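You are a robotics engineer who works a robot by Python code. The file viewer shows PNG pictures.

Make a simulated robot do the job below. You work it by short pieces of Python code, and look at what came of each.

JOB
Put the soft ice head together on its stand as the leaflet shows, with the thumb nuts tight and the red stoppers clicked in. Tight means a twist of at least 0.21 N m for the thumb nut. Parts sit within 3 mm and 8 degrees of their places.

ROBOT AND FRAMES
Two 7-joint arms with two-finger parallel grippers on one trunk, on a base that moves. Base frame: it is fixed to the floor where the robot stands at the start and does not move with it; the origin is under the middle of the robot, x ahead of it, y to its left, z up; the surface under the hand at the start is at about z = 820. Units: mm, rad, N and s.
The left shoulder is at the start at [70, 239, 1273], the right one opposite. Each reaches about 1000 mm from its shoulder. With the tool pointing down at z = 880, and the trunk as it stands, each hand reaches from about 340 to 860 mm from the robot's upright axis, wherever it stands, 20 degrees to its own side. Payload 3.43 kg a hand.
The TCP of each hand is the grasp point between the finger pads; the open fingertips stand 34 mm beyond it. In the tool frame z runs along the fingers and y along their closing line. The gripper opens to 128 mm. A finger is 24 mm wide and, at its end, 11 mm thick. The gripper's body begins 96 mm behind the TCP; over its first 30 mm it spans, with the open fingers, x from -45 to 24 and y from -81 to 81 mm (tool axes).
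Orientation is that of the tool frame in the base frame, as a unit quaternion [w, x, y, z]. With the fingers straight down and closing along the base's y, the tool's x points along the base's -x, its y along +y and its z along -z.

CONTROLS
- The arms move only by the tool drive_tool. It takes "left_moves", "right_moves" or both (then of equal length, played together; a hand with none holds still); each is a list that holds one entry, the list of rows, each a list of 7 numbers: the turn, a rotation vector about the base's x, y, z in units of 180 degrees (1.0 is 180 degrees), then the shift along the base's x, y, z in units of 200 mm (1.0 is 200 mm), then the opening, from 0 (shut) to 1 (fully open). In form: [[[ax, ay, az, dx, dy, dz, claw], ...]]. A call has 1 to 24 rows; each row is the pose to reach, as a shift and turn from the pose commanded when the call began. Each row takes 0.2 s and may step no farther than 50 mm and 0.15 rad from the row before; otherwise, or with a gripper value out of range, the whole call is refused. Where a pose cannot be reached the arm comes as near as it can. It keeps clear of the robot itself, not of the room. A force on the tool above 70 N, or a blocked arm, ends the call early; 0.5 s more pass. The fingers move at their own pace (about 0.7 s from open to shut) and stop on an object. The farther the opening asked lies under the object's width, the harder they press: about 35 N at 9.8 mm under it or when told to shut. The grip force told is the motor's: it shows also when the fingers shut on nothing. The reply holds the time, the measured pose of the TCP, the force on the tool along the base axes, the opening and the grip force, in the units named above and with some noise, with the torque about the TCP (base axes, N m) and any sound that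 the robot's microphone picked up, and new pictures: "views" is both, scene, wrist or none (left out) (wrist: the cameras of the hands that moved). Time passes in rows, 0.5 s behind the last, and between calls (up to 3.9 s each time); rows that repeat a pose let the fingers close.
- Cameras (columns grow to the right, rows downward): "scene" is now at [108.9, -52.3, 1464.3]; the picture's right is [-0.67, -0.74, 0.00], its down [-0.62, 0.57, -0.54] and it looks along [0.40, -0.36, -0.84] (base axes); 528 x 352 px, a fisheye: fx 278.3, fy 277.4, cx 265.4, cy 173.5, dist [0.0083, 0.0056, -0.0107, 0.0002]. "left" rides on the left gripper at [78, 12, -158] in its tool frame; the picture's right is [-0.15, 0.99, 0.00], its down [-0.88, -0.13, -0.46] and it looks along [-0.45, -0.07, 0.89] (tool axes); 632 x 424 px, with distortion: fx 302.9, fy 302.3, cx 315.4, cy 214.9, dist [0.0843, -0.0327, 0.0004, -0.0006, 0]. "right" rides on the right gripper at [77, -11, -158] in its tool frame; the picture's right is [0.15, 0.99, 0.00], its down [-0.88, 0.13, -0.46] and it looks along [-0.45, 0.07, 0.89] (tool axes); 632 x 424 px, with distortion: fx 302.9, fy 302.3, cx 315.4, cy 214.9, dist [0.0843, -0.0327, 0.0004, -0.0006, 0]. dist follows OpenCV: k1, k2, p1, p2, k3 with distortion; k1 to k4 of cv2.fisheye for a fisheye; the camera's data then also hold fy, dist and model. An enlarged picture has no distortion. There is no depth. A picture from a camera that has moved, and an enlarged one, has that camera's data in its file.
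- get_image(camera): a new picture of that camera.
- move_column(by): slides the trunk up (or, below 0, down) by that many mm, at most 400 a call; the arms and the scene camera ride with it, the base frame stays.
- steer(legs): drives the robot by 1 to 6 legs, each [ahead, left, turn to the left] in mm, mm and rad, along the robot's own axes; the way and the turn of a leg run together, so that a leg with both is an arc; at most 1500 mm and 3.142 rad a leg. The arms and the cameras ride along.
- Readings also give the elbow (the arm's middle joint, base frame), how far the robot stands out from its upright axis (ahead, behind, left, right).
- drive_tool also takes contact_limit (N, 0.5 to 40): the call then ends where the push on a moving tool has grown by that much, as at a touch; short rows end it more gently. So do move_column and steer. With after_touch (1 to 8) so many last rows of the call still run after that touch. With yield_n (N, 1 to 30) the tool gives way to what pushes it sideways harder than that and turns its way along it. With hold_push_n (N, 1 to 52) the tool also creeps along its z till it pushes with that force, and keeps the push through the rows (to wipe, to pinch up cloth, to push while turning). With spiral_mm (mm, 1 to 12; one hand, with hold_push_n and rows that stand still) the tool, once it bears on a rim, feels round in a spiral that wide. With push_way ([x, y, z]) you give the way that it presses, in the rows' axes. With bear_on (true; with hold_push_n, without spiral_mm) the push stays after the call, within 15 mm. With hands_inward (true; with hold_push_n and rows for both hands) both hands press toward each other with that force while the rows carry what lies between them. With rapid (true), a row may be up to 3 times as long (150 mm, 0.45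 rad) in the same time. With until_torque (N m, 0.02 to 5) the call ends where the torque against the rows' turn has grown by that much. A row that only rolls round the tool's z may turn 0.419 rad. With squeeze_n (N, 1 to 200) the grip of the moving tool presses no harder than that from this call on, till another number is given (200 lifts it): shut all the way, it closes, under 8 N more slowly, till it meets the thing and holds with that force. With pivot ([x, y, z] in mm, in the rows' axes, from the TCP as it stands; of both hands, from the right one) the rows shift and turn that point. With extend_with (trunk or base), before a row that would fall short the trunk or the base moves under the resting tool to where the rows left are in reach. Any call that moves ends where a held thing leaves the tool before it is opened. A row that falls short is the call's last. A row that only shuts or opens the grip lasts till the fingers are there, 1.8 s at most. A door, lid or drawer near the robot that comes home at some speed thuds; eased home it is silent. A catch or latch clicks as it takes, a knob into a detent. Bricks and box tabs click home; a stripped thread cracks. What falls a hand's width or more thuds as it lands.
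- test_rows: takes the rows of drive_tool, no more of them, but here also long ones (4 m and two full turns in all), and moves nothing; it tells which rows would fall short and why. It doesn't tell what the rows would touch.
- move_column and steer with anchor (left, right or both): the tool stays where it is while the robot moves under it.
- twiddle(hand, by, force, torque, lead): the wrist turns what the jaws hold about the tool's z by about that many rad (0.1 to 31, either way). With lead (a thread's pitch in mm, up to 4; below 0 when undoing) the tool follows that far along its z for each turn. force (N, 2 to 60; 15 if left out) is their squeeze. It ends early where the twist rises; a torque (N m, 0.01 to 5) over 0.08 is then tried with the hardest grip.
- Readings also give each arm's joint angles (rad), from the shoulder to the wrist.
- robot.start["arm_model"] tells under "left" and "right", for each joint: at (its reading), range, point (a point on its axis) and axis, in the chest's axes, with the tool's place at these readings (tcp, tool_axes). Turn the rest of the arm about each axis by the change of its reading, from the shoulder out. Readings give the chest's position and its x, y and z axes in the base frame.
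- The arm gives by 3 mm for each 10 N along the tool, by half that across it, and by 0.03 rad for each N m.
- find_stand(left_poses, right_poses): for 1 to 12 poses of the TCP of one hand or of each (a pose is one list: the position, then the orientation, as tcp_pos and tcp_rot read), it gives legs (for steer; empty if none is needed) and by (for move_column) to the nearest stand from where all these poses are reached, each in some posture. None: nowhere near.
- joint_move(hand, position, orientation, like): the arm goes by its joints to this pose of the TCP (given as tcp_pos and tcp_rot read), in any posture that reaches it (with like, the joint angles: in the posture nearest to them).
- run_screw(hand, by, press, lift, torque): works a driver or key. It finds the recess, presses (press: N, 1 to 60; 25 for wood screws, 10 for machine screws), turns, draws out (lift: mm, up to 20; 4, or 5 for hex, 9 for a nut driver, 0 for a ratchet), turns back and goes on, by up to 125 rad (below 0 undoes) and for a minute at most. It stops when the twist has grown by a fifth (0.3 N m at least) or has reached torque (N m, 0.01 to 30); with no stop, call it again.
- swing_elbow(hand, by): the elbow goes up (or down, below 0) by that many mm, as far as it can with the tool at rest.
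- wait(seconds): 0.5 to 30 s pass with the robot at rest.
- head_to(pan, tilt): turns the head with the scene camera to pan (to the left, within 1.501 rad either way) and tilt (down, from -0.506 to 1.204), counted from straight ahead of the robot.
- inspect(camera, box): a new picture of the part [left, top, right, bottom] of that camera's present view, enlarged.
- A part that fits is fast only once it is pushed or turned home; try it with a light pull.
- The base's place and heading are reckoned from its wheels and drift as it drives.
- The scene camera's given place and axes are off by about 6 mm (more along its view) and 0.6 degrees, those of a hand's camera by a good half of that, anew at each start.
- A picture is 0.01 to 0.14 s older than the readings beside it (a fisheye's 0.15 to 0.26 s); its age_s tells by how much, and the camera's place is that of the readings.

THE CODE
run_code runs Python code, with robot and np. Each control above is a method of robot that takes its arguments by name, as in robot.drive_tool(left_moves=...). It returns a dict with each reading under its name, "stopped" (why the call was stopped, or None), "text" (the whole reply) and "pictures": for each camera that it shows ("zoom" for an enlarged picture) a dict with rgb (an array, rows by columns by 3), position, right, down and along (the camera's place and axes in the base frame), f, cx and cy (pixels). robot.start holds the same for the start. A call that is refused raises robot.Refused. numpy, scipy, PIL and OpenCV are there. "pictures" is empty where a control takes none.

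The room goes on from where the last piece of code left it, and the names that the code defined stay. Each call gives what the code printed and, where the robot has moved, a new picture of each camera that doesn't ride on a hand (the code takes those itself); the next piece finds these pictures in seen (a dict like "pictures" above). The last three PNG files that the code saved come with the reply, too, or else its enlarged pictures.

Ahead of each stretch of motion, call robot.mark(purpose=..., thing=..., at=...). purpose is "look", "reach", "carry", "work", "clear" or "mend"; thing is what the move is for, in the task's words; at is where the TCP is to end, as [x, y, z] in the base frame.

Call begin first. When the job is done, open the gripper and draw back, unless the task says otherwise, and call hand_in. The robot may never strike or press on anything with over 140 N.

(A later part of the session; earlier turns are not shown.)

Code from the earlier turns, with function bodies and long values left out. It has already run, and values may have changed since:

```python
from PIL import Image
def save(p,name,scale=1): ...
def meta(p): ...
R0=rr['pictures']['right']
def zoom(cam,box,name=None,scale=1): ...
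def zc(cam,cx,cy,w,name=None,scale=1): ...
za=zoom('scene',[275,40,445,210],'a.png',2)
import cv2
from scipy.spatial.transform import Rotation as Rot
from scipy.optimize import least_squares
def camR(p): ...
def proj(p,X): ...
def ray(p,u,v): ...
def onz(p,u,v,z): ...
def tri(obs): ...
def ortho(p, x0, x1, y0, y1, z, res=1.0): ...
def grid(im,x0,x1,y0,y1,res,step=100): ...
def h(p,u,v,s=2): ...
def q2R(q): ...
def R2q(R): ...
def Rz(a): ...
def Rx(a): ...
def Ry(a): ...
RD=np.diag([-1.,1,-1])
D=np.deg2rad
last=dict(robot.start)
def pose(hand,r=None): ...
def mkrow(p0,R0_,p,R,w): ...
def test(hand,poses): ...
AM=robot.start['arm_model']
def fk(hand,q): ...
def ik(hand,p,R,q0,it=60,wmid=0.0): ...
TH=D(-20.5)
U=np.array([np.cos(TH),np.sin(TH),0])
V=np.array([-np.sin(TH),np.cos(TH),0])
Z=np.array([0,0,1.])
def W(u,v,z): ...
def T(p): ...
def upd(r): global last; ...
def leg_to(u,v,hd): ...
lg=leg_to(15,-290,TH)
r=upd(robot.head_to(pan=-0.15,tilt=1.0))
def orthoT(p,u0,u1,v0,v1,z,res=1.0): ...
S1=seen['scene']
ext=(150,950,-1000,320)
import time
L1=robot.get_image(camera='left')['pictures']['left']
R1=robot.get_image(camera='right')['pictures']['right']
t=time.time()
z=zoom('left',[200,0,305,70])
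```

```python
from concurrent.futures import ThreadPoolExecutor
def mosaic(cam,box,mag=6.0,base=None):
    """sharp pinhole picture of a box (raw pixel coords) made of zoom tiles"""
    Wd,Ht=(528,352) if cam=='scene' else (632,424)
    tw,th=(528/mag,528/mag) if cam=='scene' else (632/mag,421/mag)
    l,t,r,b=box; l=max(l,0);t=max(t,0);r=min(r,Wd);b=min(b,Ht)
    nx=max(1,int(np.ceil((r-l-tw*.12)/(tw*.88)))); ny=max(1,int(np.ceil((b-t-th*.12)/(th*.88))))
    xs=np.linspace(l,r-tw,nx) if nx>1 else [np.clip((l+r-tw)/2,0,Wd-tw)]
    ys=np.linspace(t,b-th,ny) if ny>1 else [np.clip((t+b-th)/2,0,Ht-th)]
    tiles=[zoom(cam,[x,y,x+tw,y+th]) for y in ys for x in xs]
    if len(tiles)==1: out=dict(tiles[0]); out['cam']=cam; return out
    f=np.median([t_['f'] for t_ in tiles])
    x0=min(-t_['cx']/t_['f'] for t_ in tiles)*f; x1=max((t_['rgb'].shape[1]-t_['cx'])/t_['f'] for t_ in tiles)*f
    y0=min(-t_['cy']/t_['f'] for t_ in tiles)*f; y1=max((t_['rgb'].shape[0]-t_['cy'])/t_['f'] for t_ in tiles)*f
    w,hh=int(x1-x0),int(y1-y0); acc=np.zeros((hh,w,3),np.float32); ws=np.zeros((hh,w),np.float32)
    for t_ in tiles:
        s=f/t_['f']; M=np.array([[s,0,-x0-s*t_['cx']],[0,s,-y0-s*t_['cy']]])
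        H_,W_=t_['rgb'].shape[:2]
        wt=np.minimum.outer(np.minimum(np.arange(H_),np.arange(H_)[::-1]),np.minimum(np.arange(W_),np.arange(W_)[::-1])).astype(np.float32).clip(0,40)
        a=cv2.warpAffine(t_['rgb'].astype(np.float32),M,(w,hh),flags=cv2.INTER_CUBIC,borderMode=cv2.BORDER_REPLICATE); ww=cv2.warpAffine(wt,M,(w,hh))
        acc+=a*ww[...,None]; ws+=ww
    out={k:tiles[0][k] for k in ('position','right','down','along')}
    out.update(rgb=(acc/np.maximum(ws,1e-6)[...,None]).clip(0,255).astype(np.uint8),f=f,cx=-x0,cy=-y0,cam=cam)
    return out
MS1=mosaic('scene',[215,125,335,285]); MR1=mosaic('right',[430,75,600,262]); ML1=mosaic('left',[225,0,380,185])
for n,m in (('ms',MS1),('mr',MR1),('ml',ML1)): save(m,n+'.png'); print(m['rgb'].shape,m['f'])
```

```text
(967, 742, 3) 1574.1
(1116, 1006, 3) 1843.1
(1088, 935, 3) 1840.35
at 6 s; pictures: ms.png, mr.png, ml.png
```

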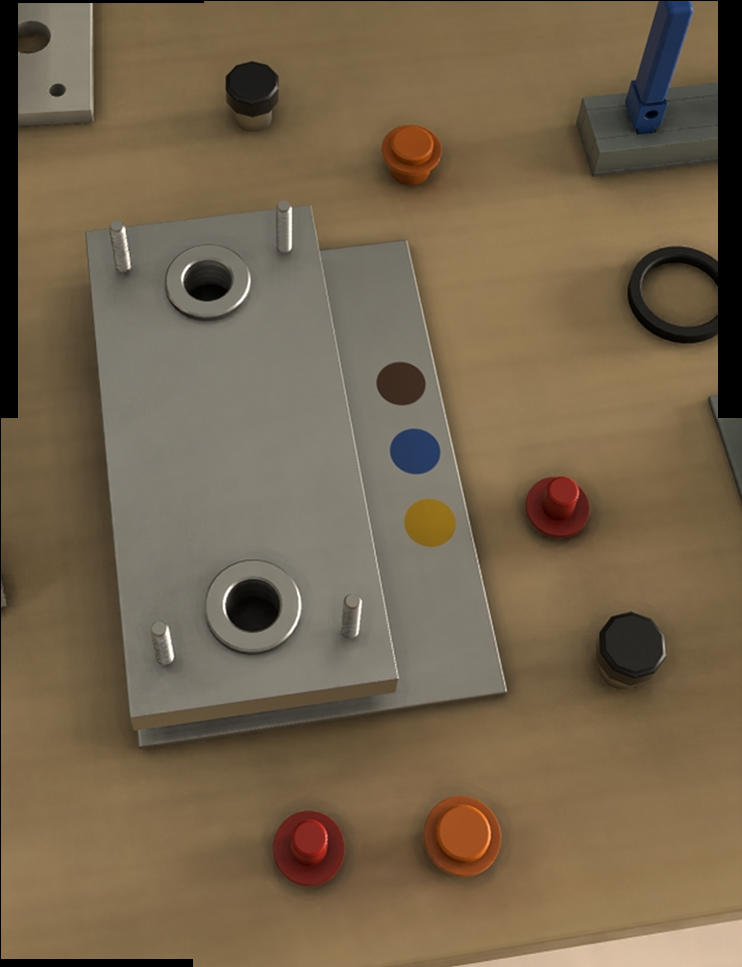

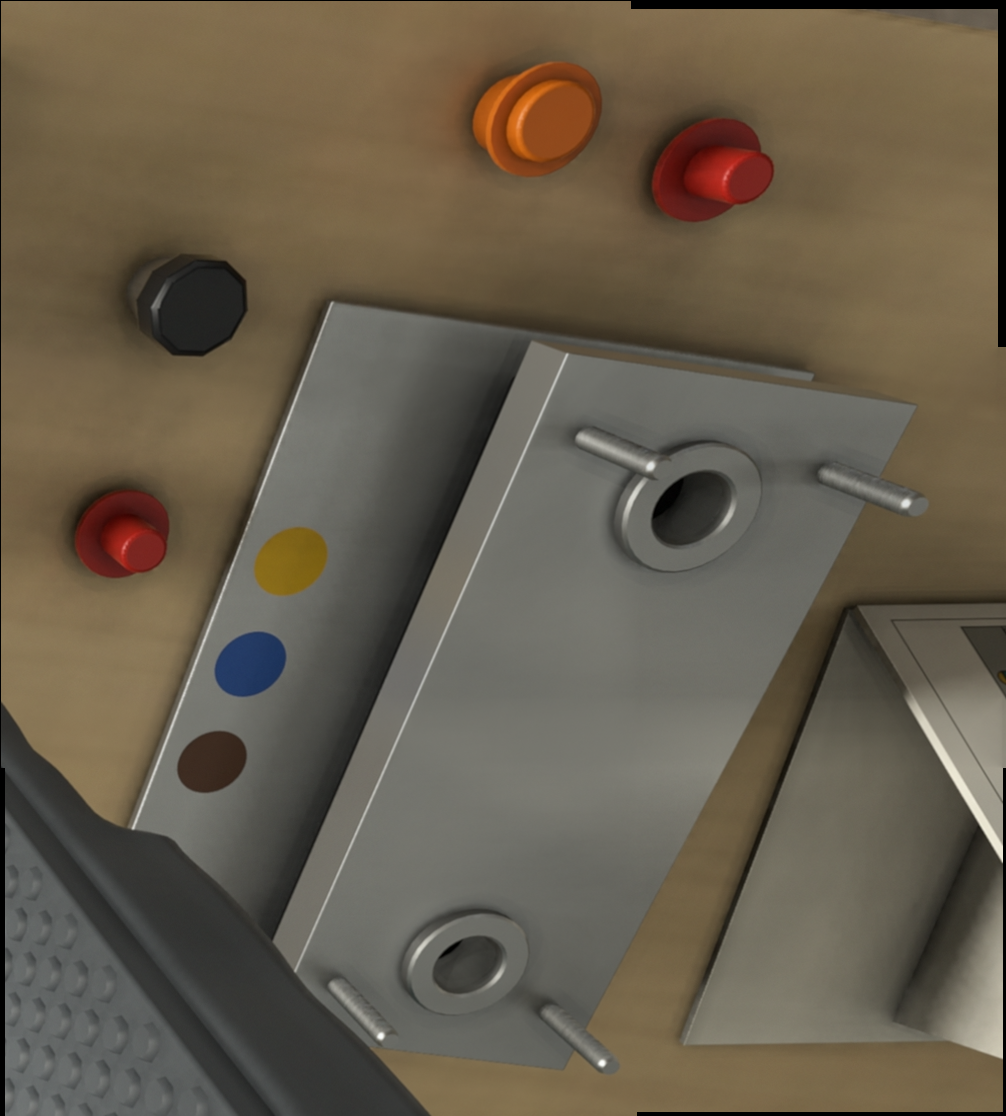

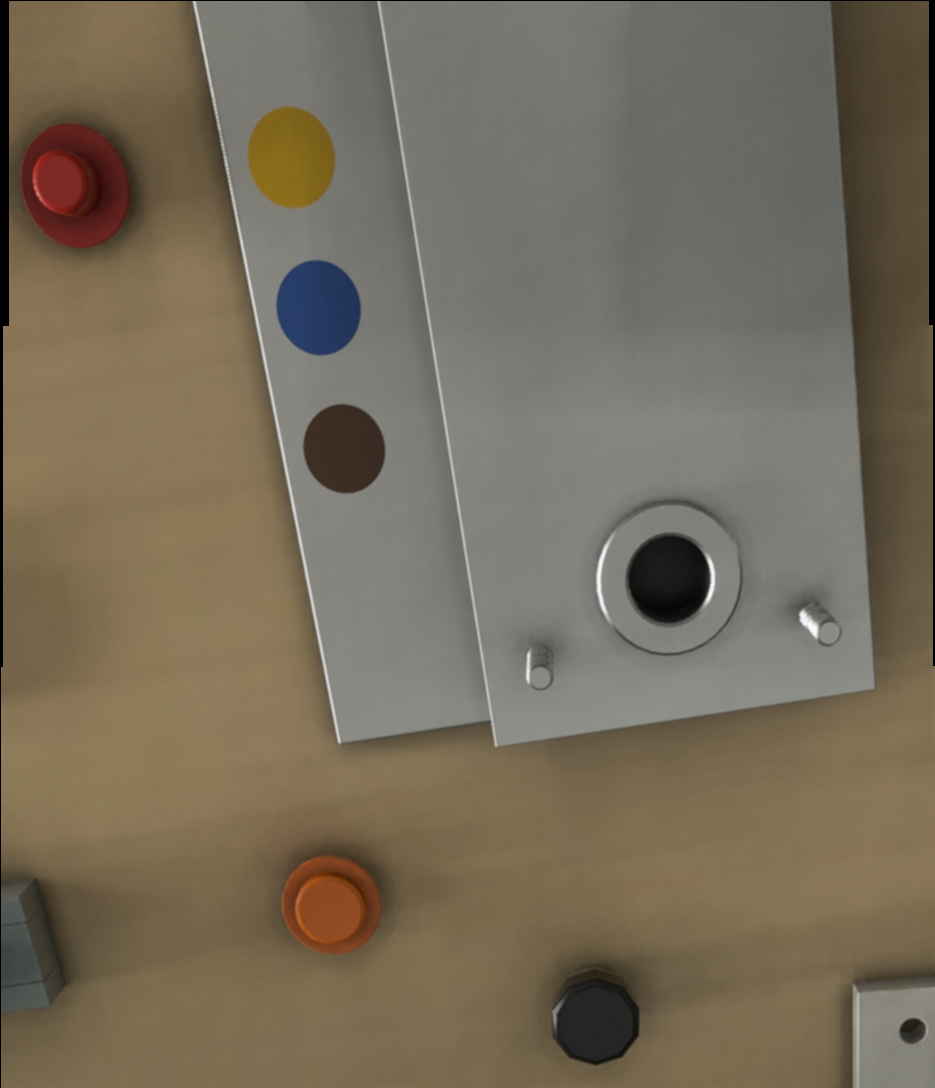

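```python
def hh(u,v): return ((u+.5)/2-.5,(v+.5)/2-.5)
OB={
'yel':dict(MS1=(430,522),MR1=(290.5,561),ML1=(291.5,157.5),R0=hh(565,101)),
'blu':dict(MS1=(415,451),MR1=(250.5,664),ML1=(318.5,307.5),R0=hh(543,153)),
'brn':dict(MS1=(401,383.5),MR1=(212,762),ML1=(344.5,448.5),R0=hh(522,201)),
'hN':dict(MS1=(253.5,604.5),MR1=(691.5,508),za=hh(313,832),R0=hh(711,105)),
'hF':dict(MS1=(208.5,280),MR1=(468.5,964),ML1=(670,578),za=hh(164,595),R0=hh(595,322)),
'cNL':dict(MS1=(131.5,717),MR1=(917,405),za=hh(246,938),R0=hh(815,95)),
'cNR':dict(MS1=(398,679),MR1=(568,353),za=hh(451,868)),
'cFL':dict(MS1=(86,232),MR1=(564,1069),ML1=(875,688),za=hh(40,578),R0=hh(636,393)),
'cFR':dict(MS1=(311,206),ML1=(496,746),R0=hh(511,328)),
'bNR':dict(MS1=(506,691),MR1=(331,302)),
'bFR':dict(MS1=(407,240),ML1=(340,743),R0=hh(461,285),za=hh(284,556)),
'sNL':dict(MS1=(160,629),MR1=(919,505),za=hh(270,849)),
'sNR':dict(MS1=(353,600),MR1=(663,467),za=hh(420,799)),
'sFL':dict(MS1=(117,226),MR1=(610,1067),ML1=(828,632),za=hh(93,554)),
'sFR':dict(MS1=(284,206),MR1=(388,1037),ML1=(540,677),za=hh(225,518)),
'red1':dict(MS1=(563,489),MR1=(143,549),ML1=(58,182),za=hh(503,711)),
'red1f':dict(MS1=(558,507),MR1=(123,534),ML1=(76,186)),
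'red2':dict(MS1=(310,836),MR1=(750,177)),
'red2f':dict(MS1=(309,848),MR1=(707,170)),
'plN':dict(MS1=(464,832),MR1=(555,122)),
'plNf':dict(MS1=(463,836),MR1=(545,120)),
'plF':dict(MS1=(412,143),ML1=(329.5,909),za=hh(264,476)),
'plFf':dict(MS1=(412,151),ML1=(332,904)),
'nutN':dict(MS1=(632,643),MR1=(201,307)),
'nutF':dict(MS1=(252,82),ML1=(596,1022),za=hh(118,447)),
}
VW=dict(MS1=(MS1,'scene'),MR1=(MR1,'right'),ML1=(ML1,'left'),R0=(R0,'right'),za=(za,'scene'))
def corr(p,e):
    """e: 3 shifts (mm) + 3 turns (rad) in the camera's own axes"""
    R=camR(p); q=dict(p); q['position']=np.array(p['position'])+R@np.array(e[:3]); R2=R@Rot.from_rotvec(e[3:6]).as_matrix()
    q['right'],q['down'],q['along']=R2.T; return q
def shiftcam(p,e,c=None):
    """e: shift + turn in base axes (about c)"""
    c=np.array(p['position']) if c is None else c
    Rr=Rot.from_rotvec(e[3:6]).as_matrix(); q=dict(p); q['position']=Rr@(np.array(p['position'])-c)+c+np.array(e[:3])
    q['right'],q['down'],q['along']=(Rr@camR(p)).T; return q
names=list(OB); vn=list(VW); cams=['scene','left','right']
X0=np.array([tri([(VW[k][0],*uv) for k,uv in OB[n].items()])[0] for n in names])
def unpack(x):
    return x[:18].reshape(3,6),x[18:21],x[21:21+6*len(vn)].reshape(-1,6),x[21+6*len(vn):].reshape(-1,3)
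def views(x):
    ce,dr,ve,X=unpack(x); out={}
    for i,k in enumerate(vn):
        p=shiftcam(corr(VW[k][0],ce[cams.index(VW[k][1])]),ve[i])
        if k in('R0','za'): p=shiftcam(p,[dr[0],dr[1],0,0,0,dr[2]],np.zeros(3))
        out[k]=p
    return out
def res(x):
    ce,dr,ve,X=unpack(x); vs=views(x); o=[]
    for k in vn:
        idx=[i for i,n in enumerate(names) if k in OB[n]]
        o.append(((proj(vs[k],X[idx])-np.array([OB[names[i]][k] for i in idx]))/(0.5 if k=='R0' else 1.0)).ravel())
    o.append((ce/np.array([[4,4,6,.007,.007,.007],[2,2,3,.004,.004,.004],[2,2,3,.004,.004,.004]])).ravel())
    o.append(dr/[5,5,.01]); o.append((ve/[.7,.7,.7,.002,.002,.002]).ravel())
    return np.concatenate(o)
sol=least_squares(res,np.r_[np.zeros(21+6*len(vn)),X0.ravel()],loss='soft_l1',x_scale='jac')
ce,dr,ve,X=unpack(sol.x); print(np.sqrt(np.mean(sol.fun**2))); print(ce*[1,1,1,1e3,1e3,1e3]); print(dr*[1,1,1e3]); print(ve*[1,1,1,1e3,1e3,1e3])
P0=dict(zip(names,X))
for n in names: print(n,T(P0[n]))
VS=views(sol.x)
def dia(k,n,px): return px*np.dot(P0[n]-VS[k]['position'],VS[k]['along'])/VS[k]['f']
print('plug flange',dia('MS1','plNf',77),'knob',dia('MS1','plN',53),'hole',dia('MS1','hN',56),'boss',dia('MS1','hN',95),'red',dia('MS1','red2f',71),dia('MS1','red2',36),'nut',dia('MS1','nutN',67),'stud',dia('MS1','sNL',17))
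```

```text
0.5084482211897771
[[-1.56  3.85  8.14 -6.78  4.03 -4.64]
 [-0.27 -0.07  1.45 -2.44  0.88 -0.02]
 [ 0.06  1.36 -3.2  -1.07  0.61  3.86]]
[-2.09  2.54  5.06]
[[-0.03  0.14 -0.14  0.38  0.16 -0.4 ]
 [ 0.06 -0.14  0.06 -0.33 -0.2  -0.19]
 [ 0.01 -0.04 -0.07 -0.09 -0.57  0.1 ]
 [-0.04  0.13  0.11  0.77  0.11 -0.37]
 [ 0.   -0.08  0.03 -0.45  0.52  0.52]]
yel [ 447.15 -418.47  817.65]
blu [ 487.35 -418.42  818.07]
brn [ 527.68 -418.35  818.18]
hN [ 398.17 -323.53  867.64]
hF [ 575.19 -323.15  868.18]
cNL [ 356.61 -263.1   862.51]
cNR [ 356.31 -382.96  862.17]
cFL [ 617.35 -262.92  863.79]
cFR [ 617.71 -383.13  861.9 ]
bNR [ 357.44 -438.14  815.18]
bFR [ 617.39 -437.88  818.09]
sNL [ 380.58 -281.18  901.73]
sNR [ 380.58 -365.65  901.58]
sFL [ 592.38 -281.14  901.99]
sFR [ 592.5  -365.29  900.82]
red1 [ 445.04 -484.16  839.72]
red1f [ 445.08 -483.5   820.16]
red2 [ 298.74 -334.69  840.37]
red2f [ 299.   -334.18  819.31]
plN [ 291.65 -402.16  837.81]
plNf [ 291.51 -402.09  832.23]
plF [ 667.88 -449.34  839.66]
plFf [ 668.37 -449.6   831.51]
nutN [ 361.67 -495.98  844.76]
nutF [ 718.79 -364.32  848.04]
plug flange 34.22466140311394 knob 23.400796514402998 hole 25.58688946307823 boss 43.40633033915057 red 31.973885451001145 15.802239629370519 nut 31.230550335111143 stud 7.317951329741795
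at 6 s; pictures: none, as the robot has not moved
```

```python
FRa=zoom('right',[160,140,265,210]); FRb=zoom('right',[375,170,480,240]); FLa=zoom('left',[165,170,270,240]); FLb=zoom('left',[385,140,490,210])
def show(p,pts=(),curves=(),name=None,scale=1,crop=None):
    im=p['rgb'].astype(np.uint8).copy()
    if scale!=1: im=cv2.resize(im,None,fx=scale,fy=scale,interpolation=cv2.INTER_CUBIC)
    for c in curves:
        uv=(proj(p,c)+.5)*scale-.5
        for a in uv:
            if abs(a).max()<1e4: cv2.circle(im,(int(a[0]*16),int(a[1]*16)),10,(0,255,0),-1,cv2.LINE_AA,4)
    for X in pts:
        a=(proj(p,X)+.5)*scale-.5
        if abs(a).max()<1e4: cv2.drawMarker(im,(int(round(a[0])),int(round(a[1]))),(255,0,255),cv2.MARKER_CROSS,11,1)
    if crop is not None: im=im[crop[1]:crop[3],crop[0]:crop[2]]
    if name: Image.fromarray(im).save(name)
    return im
def tips(hand,w=128):
    p,R=pose(hand); return [p+R@np.array([sx*12,sy*w/2,34]) for sx in(-1,1) for sy in(-1,1)]
im=np.vstack([np.hstack([show(FRa,tips('right')),show(FRb,tips('right'))]),np.hstack([show(FLa,tips('left')),show(FLb,tips('left'))])])
Image.fromarray(im).save('tips.png')
for hand,p in (('right',FRa),('left',FLa)):
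    tp,R=pose(hand); print(hand,R.T@(p['position']-tp),'\n',(R.T@camR(p)).T*1000)
```

```text
right [  77.27  -10.58 -157.19] 
 [[ 146.38  989.23    0.48]
 [-880.99  130.59 -454.76]
 [-449.92   66.14  890.62]]
left [  77.33    9.36 -156.21] 
 [[-147.43  989.07   -0.52]
 [-880.58 -131.5  -455.29]
 [-450.39  -66.67  890.34]]
at 6 s; pictures: tips.png
```

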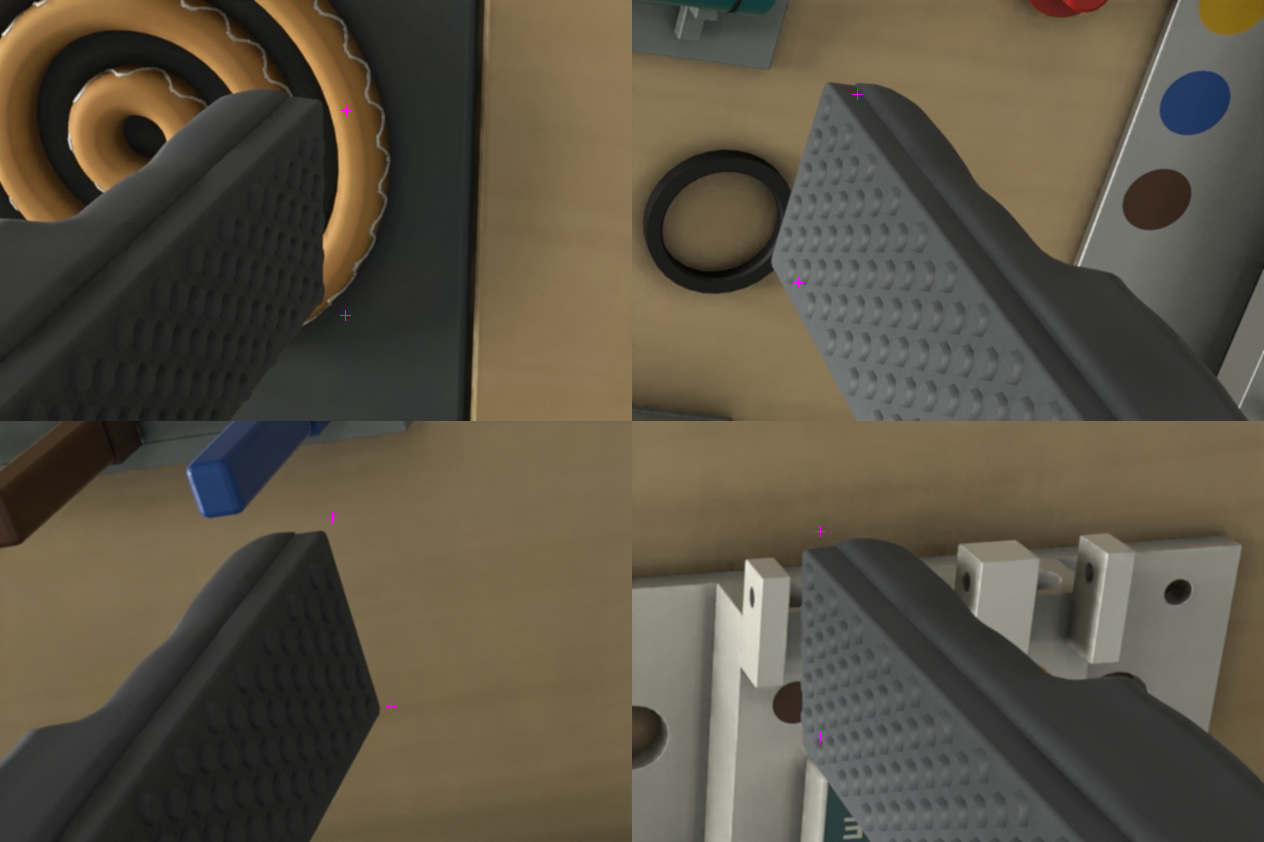

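```python
from scipy.ndimage import map_coordinates, gaussian_filter
def prep(p,sig=1.2):
    key='_g%g'%sig
    if key not in p: p[key]=np.stack([gaussian_filter(np.sqrt(p['rgb'][...,c].astype(np.float32)+4)*16,sig) for c in range(3)],-1)
    return p[key]
def meta(p): return {k:v for k,v in p.items() if k!='rgb' and not k.startswith('_')}
def find_edges(p,uv,nrm,rad,minq=1.2,pol=None):
    g=prep(p); s=np.arange(-rad-1,rad+1.01,0.5)
    xs=uv[:,None,0]+nrm[:,None,0]*s; ys=uv[:,None,1]+nrm[:,None,1]*s
    pr=np.stack([map_coordinates(g[...,c],[ys,xs],order=1,mode='nearest') for c in range(3)],-1)
    d=(pr[:,2:]-pr[:,:-2]); s=s[1:-1]
    if pol is None: m=np.linalg.norm(d,axis=-1)/np.sqrt(3)
    else: m=np.maximum(d@np.asarray(pol,float)/np.linalg.norm(pol)/np.sqrt(3),0)
    mw=m*np.exp(-0.5*(s/(rad*0.9))**2)
    i=np.argmax(mw[:,1:-1],1)+1; r=np.arange(len(uv))
    a,b,c=m[r,i-1],m[r,i],m[r,i+1]; den=a-2*b+c
    off=s[i]+0.5*np.clip(np.where(den<-1e-6,0.5*(a-c)/np.where(den<-1e-6,den,-1),0),-1,1)
    H_,W_=g.shape[:2]
    ok=(b>minq)&(xs.min(1)>2)&(xs.max(1)<W_-3)&(ys.min(1)>2)&(ys.max(1)<H_-3)&(b>=a)&(b>=c)
    return off,ok
def efit(fn,x0,sig,rads=(12,6,3,2),minq=1.2,verbose=True,extra=None):
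    """fn(x) -> list of (picture, curve[N,3] (, polarity)); fits x to the picture edges; sig: prior widths"""
    x0=np.array(x0,float); sig=np.array(sig,float); x=x0.copy(); free=sig>0
    for rad in rads:
        data=[]
        for it in fn(x):
            p,c=it[:2]; uv=proj(p,c); tg=np.gradient(uv,axis=0); tg/=np.maximum(np.linalg.norm(tg,axis=1,keepdims=True),1e-9)
            nrm=np.stack([tg[:,1],-tg[:,0]],1); off,ok=find_edges(p,uv,nrm,rad,minq,it[2] if len(it)>2 else None)
            if 'mask' in p:
                ii=np.clip(uv.round().astype(int),0,[p['mask'].shape[1]-1,p['mask'].shape[0]-1]); ok&=p['mask'][ii[:,1],ii[:,0]]
            data.append((uv+nrm*off[:,None],nrm,ok))
        sc=max(0.7,rad/5)
        def rr(y,raw=False):
            xx=x0.copy(); xx[free]=x0[free]+y*sig[free]
            o=[((proj(it[0],it[1])-t)*n).sum(1)[ok] for it,(t,n,ok) in zip(fn(xx),data)]
            if raw: return o
            o=np.concatenate(o); o=np.sign(o)*sc*np.sqrt(np.log1p((o/sc)**2))
            return np.r_[o,y,extra(xx) if extra else []]
        s=least_squares(rr,(x-x0)[free]/sig[free],diff_step=None,method='lm' ,max_nfev=40*(free.sum()+1))
        x=x0.copy(); x[free]=x0[free]+s.x*sig[free]
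    o=rr(s.x,True); al=np.concatenate(o)
    if verbose: print('edges',int((abs(al)<1.5).sum()),'of',sum(len(d[2]) for d in data),'median px %.2f'%np.median(abs(al)))
    efit.J=s.jac; efit.sd=np.zeros(len(x)); efit.sd[free]=np.sqrt(np.diag(np.linalg.inv(s.jac.T@s.jac)))*sig[free]; efit.per=[(int((abs(k)<1.5).sum()),len(d[2])) for k,d in zip(o,data)]
    return x
def seg(a,b,n=20,m=0.04): 
    a=np.array(a,float); b=np.array(b,float); return a+(b-a)*np.linspace(m,1-m,n)[:,None]
def circ(c,r,ax=Z,a0=0,a1=360,n=48,e1=None):
    ax=np.array(ax,float); ax=ax/np.linalg.norm(ax)
    if e1 is None: e1=U if abs(ax@U)<0.9 else Z
    e1=e1-ax*(e1@ax); e1=e1/np.linalg.norm(e1); e2=np.cross(ax,e1); a=D(np.linspace(a0,a1,n))
    return np.array(c,float)+r*(np.cos(a)[:,None]*e1+np.sin(a)[:,None]*e2)
GR=mosaic('right',[90,140,540,330]); GL=mosaic('left',[90,140,540,330])
save(GR,'gr.png',0.5); save(GL,'gl.png',0.5); print(GR['rgb'].shape,GL['rgb'].shape)
def RT(yaw=0,pitch=0,roll=0):
    """tool frame: yaw about the upright (0: camera toward the robot), then fingers leaned by pitch (+: tips away from the camera side)"""
    return Rz(TH+D(yaw))@Ry(-D(pitch))@Rx(D(roll))@RD
for yaw in (0,45,90):
    print(yaw,test('right',[(W(330,-500,1100),RT(yaw)),(W(292,-402,960),RT(yaw)),(W(292,-402,866),RT(yaw)),(W(292,-402,960),RT(yaw)),(W(398,-323,960),RT(yaw)),(W(398,-323,910),RT(yaw))])['text'])
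```

```text
(1148, 2662, 3) (1148, 2662, 3)
0 right hand would fall short: row 1, 2, 3, 4, 5, 6 (row 1: joint 4 at its end (1 is at the shoulder); short by 211.0 mm and 0.0 rad; another posture of the arm reaches the last pose; with extend_with the robot looks for a place from which the rows are in reach)
45 right hand would fall short: row 1, 2, 3, 4, 5, 6 (row 1: joint 4 at its end (1 is at the shoulder); short by 211.0 mm and 0.471 rad; another posture of the arm reaches the last pose; with extend_with the robot looks for a place from which the rows are in reach)
90 right hand would fall short: row 1, 2, 3, 4, 5, 6 (row 1: joint 4 at its end (1 is at the shoulder); short by 207.0 mm and 0.925 rad; another posture of the arm reaches the last pose; with extend_with the robot looks for a place from which the rows are in reach)
at 6 s; pictures: scene, gr.png, gl.png
```

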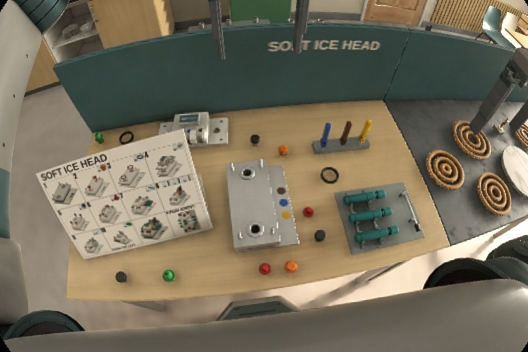

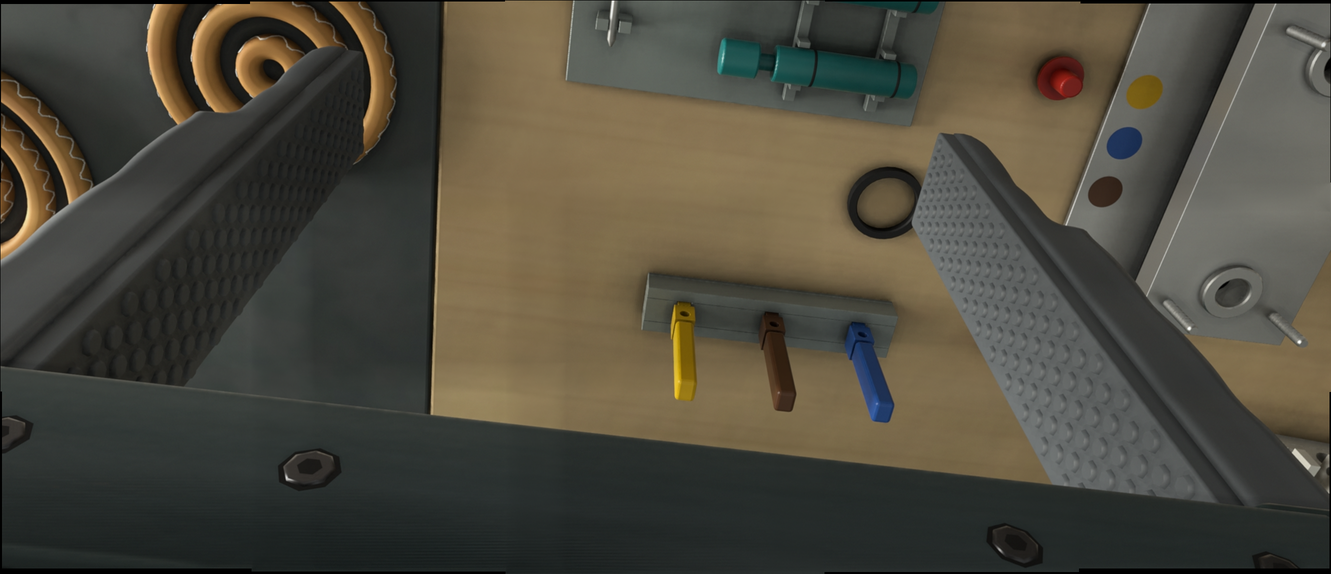

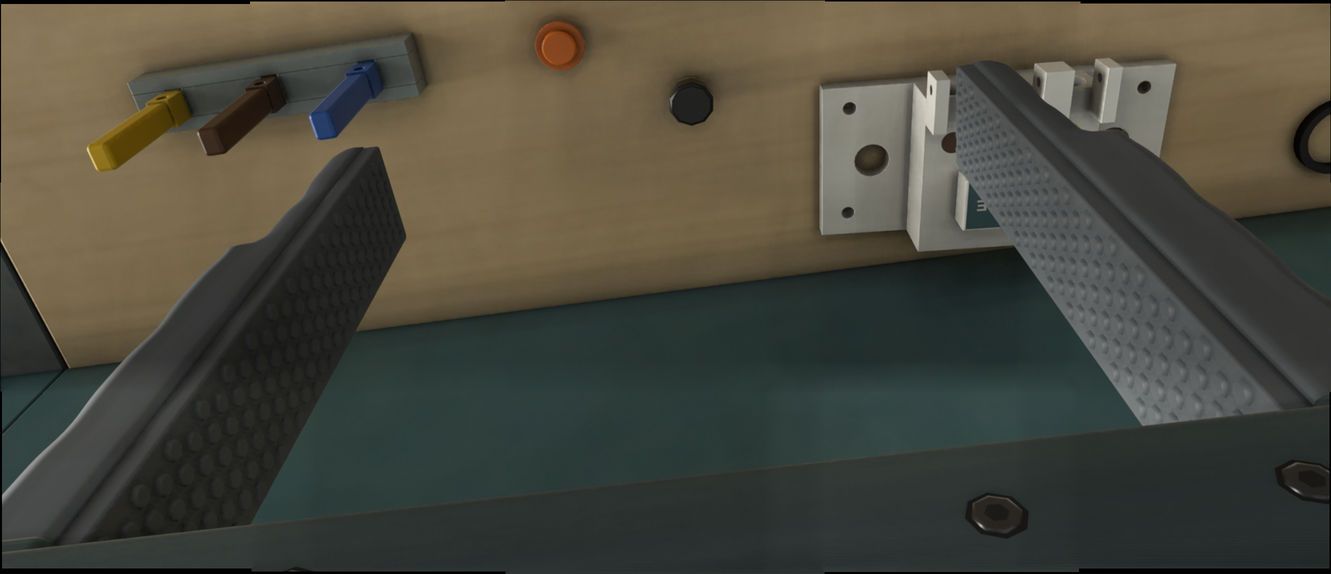

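```python
def chest(stance=None):
    if stance is None:
        x,y,hd=last['robot x, y, heading']; zc_=1272.3+187-last['trunk travel left (down, up)'][1]
        return np.array([x,y,zc_])+Rz(hd)@np.array([5.,-3,-3]),Rz(hd)
    u,v,hd,col=stance; return W(u,v,1272.3+col)+Rz(TH+hd)@np.array([5.,-3,-3]),Rz(TH+hd)
def swivel(hand,pts):
    s=pts[1]; e=pts[3]; w=pts[5]; n=(w-s)/np.linalg.norm(w-s)
    dn=np.array([-0.3,0,-1.]); dn=dn-n*(dn@n); dn/=np.linalg.norm(dn); out=np.cross(n,dn)*(1 if hand=='left' else -1)
    return np.arctan2((e-s)@out,(e-s)@dn)
def iks(hand,p,R,sw,q0=None,stance=None,it=40):
    c,Rc=chest(stance); pl=Rc.T@(p-c); Rl=Rc.T@R
    q=np.array(q0 if q0 is not None else ([0.5,0.9,-0.6,1.7,1.0,-1.3,0.3] if hand=='right' else [0.5,0.9,-0.6,1.7,1.0,-1.3,0.3]),float)
    for k in range(it):
        pp,RR,pts,axs=fk(hand,q); s0=swivel(hand,pts)
        e=np.r_[(pl-pp)/300,cv2.Rodrigues(Rl@RR.T)[0].ravel(),(sw-s0+np.pi)%(2*np.pi)-np.pi]
        if np.linalg.norm(e)<1e-3: break
        J=np.vstack([np.cross(axs,pp-pts).T/300,axs.T,np.zeros(7)])
        for j in range(4):
            p2=pts.copy(); p2[j+1:]+=np.cross(axs[j],pts[j+1:]-pts[j])*1e-4; J[6,j]=(swivel(hand,p2)-s0)/1e-4
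        dq=J.T@np.linalg.solve(J@J.T+1e-4*np.eye(7),e); n=np.abs(dq).max()
        q=q+dq*min(1,0.4/n); q[3]=max(q[3],0.2)
    rng=np.array(AM[hand]['range']); marg=np.minimum(q-rng[:,0],rng[:,1]-q)
    return q,np.linalg.norm(e),marg,pts@Rc.T+c
for hand in('left','right'): print(hand,'swivel now',np.rad2deg(swivel(hand,fk(hand,last[hand+'_joint angles'])[2])))
def sweep(hand,p,R,stance=None,sws=(20,40,60,80,100,120)):
    q=None
    for sw in sws:
        q,e,m,pts=iks(hand,p,R,D(sw),q,stance); print('  sw',sw,'q',q,'err %.3f'%e,'margin %.2f j%d'%(m.min(),m.argmin()+1),'elbow',T(pts[3]).round())
for nm,hand,p,yaw in [('plugN','right',(292,-402,866),0),('plugN hover','right',(292,-402,960),0),('holeN','right',(398,-323,910),0),('ringF','left',(815,108,850),0)]:
    print(nm); sweep(hand,W(*p),RT(yaw))
```

```text
left swivel now 104.45515812542372
right swivel now 55.19995500783306
plugN
  sw 20 q [-0.09  0.21 -0.66  2.35  0.14 -2.15  0.75] err 0.000 margin -0.14 j6 elbow [  70. -603.  946.]
  sw 40 q [ 0.12  0.41 -0.93  2.35  0.39 -2.06  1.14] err 0.000 margin -0.05 j6 elbow [ 150. -680.  972.]
  sw 60 q [ 0.41  0.54 -1.26  2.35  0.58 -1.89  1.47] err 0.000 margin 0.11 j6 elbow [ 240. -726. 1022.]
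  sw 80 q [ 0.73  0.57 -1.65  2.35  0.7  -1.69  1.75] err 0.000 margin 0.17 j4 elbow [ 331. -738. 1089.]
  sw 100 q [ 1.05  0.5  -2.01  2.35  0.76 -1.45  2.01] err 0.000 margin 0.17 j4 elbow [ 411. -712. 1165.]
  sw 120 q [ 1.31  0.34 -2.33  2.35  0.75 -1.22  2.26] err 0.000 margin 0.17 j4 elbow [ 471. -653. 1241.]
plugN hover
  sw 20 q [ 0.08  0.13 -0.66  2.53  0.26 -2.5   0.87] err 0.000 margin -0.49 j6 elbow [ 139. -570.  946.]
  sw 40 q [ 0.29  0.34 -0.91  2.53  0.63 -2.34  1.35] err 0.000 margin -0.34 j6 elbow [ 216. -651.  980.]
  sw 60 q [ 0.56  0.48 -1.22  2.53  0.84 -2.11  1.68] err 0.000 margin -0.10 j6 elbow [ 299. -703. 1042.]
  sw 80 q [ 0.88  0.53 -1.57  2.53  0.93 -1.84  1.91] err 0.000 margin -0.02 j4 elbow [ 379. -721. 1126.]
  sw 100 q [ 1.21  0.48 -1.93  2.53  0.96 -1.55  2.12] err 0.000 margin -0.02 j4 elbow [ 444. -703. 1221.]
  sw 120 q [ 1.48  0.34 -2.23  2.53  0.94 -1.27  2.32] err 0.000 margin -0.02 j4 elbow [ 489. -650. 1315.]
holeN
  sw 20 q [ 0.22  0.02 -0.69  2.11  0.21 -2.26  0.81] err 0.000 margin -0.25 j6 elbow [ 199. -521.  957.]
  sw 40 q [ 0.42  0.2  -0.94  2.11  0.55 -2.14  1.19] err 0.000 margin -0.13 j6 elbow [ 270. -594.  989.]
  sw 60 q [ 0.66  0.33 -1.23  2.11  0.79 -1.93  1.47] err 0.000 margin 0.08 j6 elbow [ 344. -642. 1049.]
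  sw 80 q [ 0.94  0.38 -1.55  2.11  0.96 -1.68  1.69] err 0.000 margin 0.33 j6 elbow [ 412. -660. 1129.]
  sw 100 q [ 1.22  0.34 -1.88  2.11  1.07 -1.4   1.86] err 0.000 margin 0.41 j4 elbow [ 466. -646. 1220.]
  sw 120 q [ 1.47  0.22 -2.17  2.11  1.13 -1.1   2.02] err 0.000 margin 0.39 j3 elbow [ 499. -601. 1311.]
ringF
  sw 20 q [ 1.21  0.24 -0.33  0.6   0.33 -1.23 -0.13] err 1.286 margin 0.57 j4 elbow [ 505.   -7. 1331.]
  sw 40 q [ 1.05  0.33 -0.67  0.48  0.72 -1.42 -0.01] err 1.068 margin 0.44 j4 elbow [ 485.   20. 1249.]
  sw 60 q [ 1.21  0.27 -1.01  0.58  0.95 -1.19 -0.05] err 1.166 margin 0.55 j4 elbow [ 499.  -69. 1277.]
  sw 80 q [ 1.22  0.15 -1.41  0.2   1.49 -1.17 -0.29] err 0.115 margin 0.17 j4 elbow [ 468.   52. 1218.]
  sw 100 q [ 1.2   0.15 -1.74  0.2   1.87 -1.2  -0.33] err 0.118 margin 0.17 j4 elbow [ 469.   55. 1224.]
  sw 120 q [ 1.17  0.07 -2.22  0.2   2.42 -1.29 -0.44] err 0.348 margin 0.17 j4 elbow [ 476.   12. 1217.]
at 6 s; pictures: none, as the robot has not moved
```

```python
def orth(R): u,s,vt=np.linalg.svd(R); return u@vt
MOUNT={'right':(np.array([77.4,-10.7,-158.2]),orth(np.array([[146.4,989.2,0.3],[-881,130.4,-454.8],[-449.9,66.3,890.6]]).T/1000)),
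       'left':(np.array([77.6,11.5,-157.8]),orth(np.array([[-147.0,989.1,-0.3],[-880.7,-131.1,-455.2],[-450.3,-66.6,890.4]]).T/1000))}
def toolof(p,hand=None):
    hand=hand or p['cam']; t,Rm=MOUNT[hand]; R=camR(p)@Rm.T; return np.array(p['position'])-R@t,R
def intool(p,hand):
    q=dict(p); t,Rm=MOUNT[hand]; q['position']=t; q['right'],q['down'],q['along']=Rm.T; return q
def padcurves(w,hw=12,dz=0):
    cs=[]
    for sy in(-1,1):
        y=sy*w/2
        cs+=[seg([-hw,y,34+dz],[hw,y,34+dz],24,.1),seg([hw,y,34+dz],[hw,y,-50],40),seg([-hw,y,34+dz],[-hw,y,-25],40)]
    return cs
CE={}
ims=[]
for hand,G,e0 in(('right',GR,[2.8,1.5,0,0,0,0]),('left',GL,[1.3,-1.5,0,0,0,0])):
    prep(G); Gt=intool(G,hand)
    def fn(x): 
        q=corr(Gt,x[:6]); return [(q,c) for c in padcurves(128+x[6],12+x[7])]
    x=efit(fn,e0+[0,0],[3,3,3,.006,.006,.006,.5,.5],rads=(16,8,4,3),minq=0.6); print(hand,x[:3],x[3:6]*1e3,x[6:],'sd',efit.sd*[1,1,1,1e3,1e3,1e3,1,1],efit.per)
    CE[hand]=x[:6]; im=show(corr(Gt,x[:6]),curves=padcurves(128+x[6],12+x[7])); ims.append(im)
Image.fromarray(np.vstack([np.hstack([ims[0][60:660,200:850],ims[0][240:840,1780:2430]]),np.hstack([ims[1][260:860,250:900],ims[1][80:680,1850:2500]])])).save('pads.png')
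```

```text
edges 130 of 208 median px 0.17
right [ 1.17  3.16 -1.7 ] [ 3.98  6.89 -4.92] [-0.06 -0.22] sd [0.18 0.16 0.79 0.76 0.79 0.73 0.48 0.05] [(5, 24), (18, 40), (23, 40), (22, 24), (30, 40), (32, 40)]
edges 95 of 208 median px 0.17
left [ 1.44 -1.65 -1.97] [-7.24 -3.61 -6.81] [-0.22  1.31] sd [0.44 0.37 0.79 1.87 1.96 0.98 0.48 0.05] [(16, 24), (31, 40), (34, 40), (5, 24), (2, 40), (7, 40)]
at 6 s; pictures: pads.png
```

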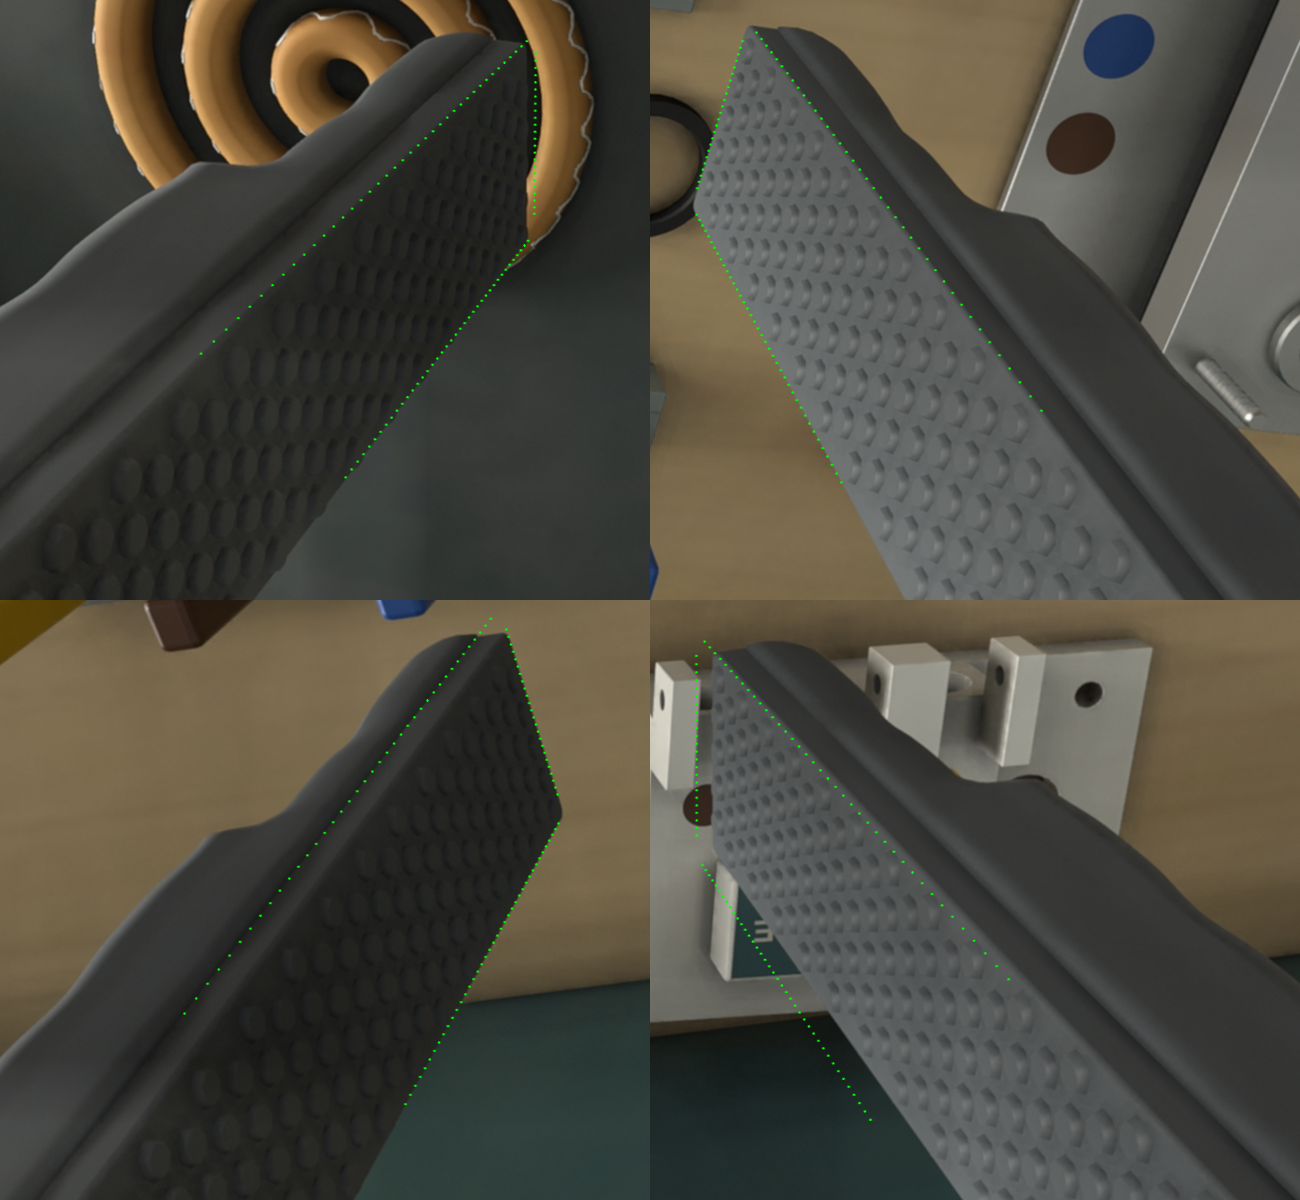

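```python
ims=[]
CN={'right':[(727,102),(728,301),(1879,267),(1825,448)],'left':[(757,293),(812,475),(1913,132),(1913,329)]}
for hand,G in(('right',GR),('left',GL)):
    Gt=intool(G,hand)
    def r0(x):
        P=np.array([[12+x[7],-64-x[6]/2,34],[-12-x[7],-64-x[6]/2,34],[12+x[7],64+x[6]/2,34],[-12-x[7],64+x[6]/2,34]])
        return np.r_[(proj(corr(Gt,x[:6]),P)-CN[hand]).ravel(),x/[2,2,2,.004,.004,.004,.5,.5]]
    s=least_squares(r0,np.zeros(8),x_scale='jac'); print(hand,s.x*[1,1,1,1e3,1e3,1e3,1,1],s.fun[:8])
    def fn(x): 
        q=corr(Gt,x[:6]); return [(q,c) for c in padcurves(128+x[6],12+x[7])]
    x=efit(fn,s.x,[3,3,3,.006,.006,.006,.5,.5],rads=(5,4,3),minq=0.5); print(hand,x[:3],x[3:6]*1e3,x[6:],efit.per)
    CE[hand]=x[:6]; im=show(corr(Gt,x[:6]),curves=padcurves(128+x[6],12+x[7])); ims.append(im)
Image.fromarray(np.vstack([np.hstack([ims[0][80:580,300:800],ims[0][240:740,1780:2280]]),np.hstack([ims[1][260:760,350:850],ims[1][100:600,1850:2350]])])).save('pads.png')
```

```text
right [ 2.37  1.27 -0.32 -0.89  2.09 -0.26 -0.01 -0.41] [ 0.39  0.64 -0.41 -0.46  0.7  -0.57 -0.66  0.42]
edges 153 of 208 median px 0.19
right [ 1.94  2.21 -0.57] [1.74 4.7  2.1 ] [-0.05 -0.18] [(22, 24), (28, 40), (24, 40), (17, 24), (30, 40), (32, 40)]
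left [-0.75 -1.06  0.23  1.4   0.71 -1.93  0.07 -0.41] [-0.68  0.13  0.72 -0.22 -0.31 -0.03  0.29  0.08]
edges 125 of 208 median px 0.13
left [-0.6  -1.31 -0.19] [-0.41  0.36 -2.08] [ 0.06 -0.46] [(20, 24), (15, 40), (37, 40), (17, 24), (0, 40), (36, 40)]
at 6 s; pictures: pads.png
```

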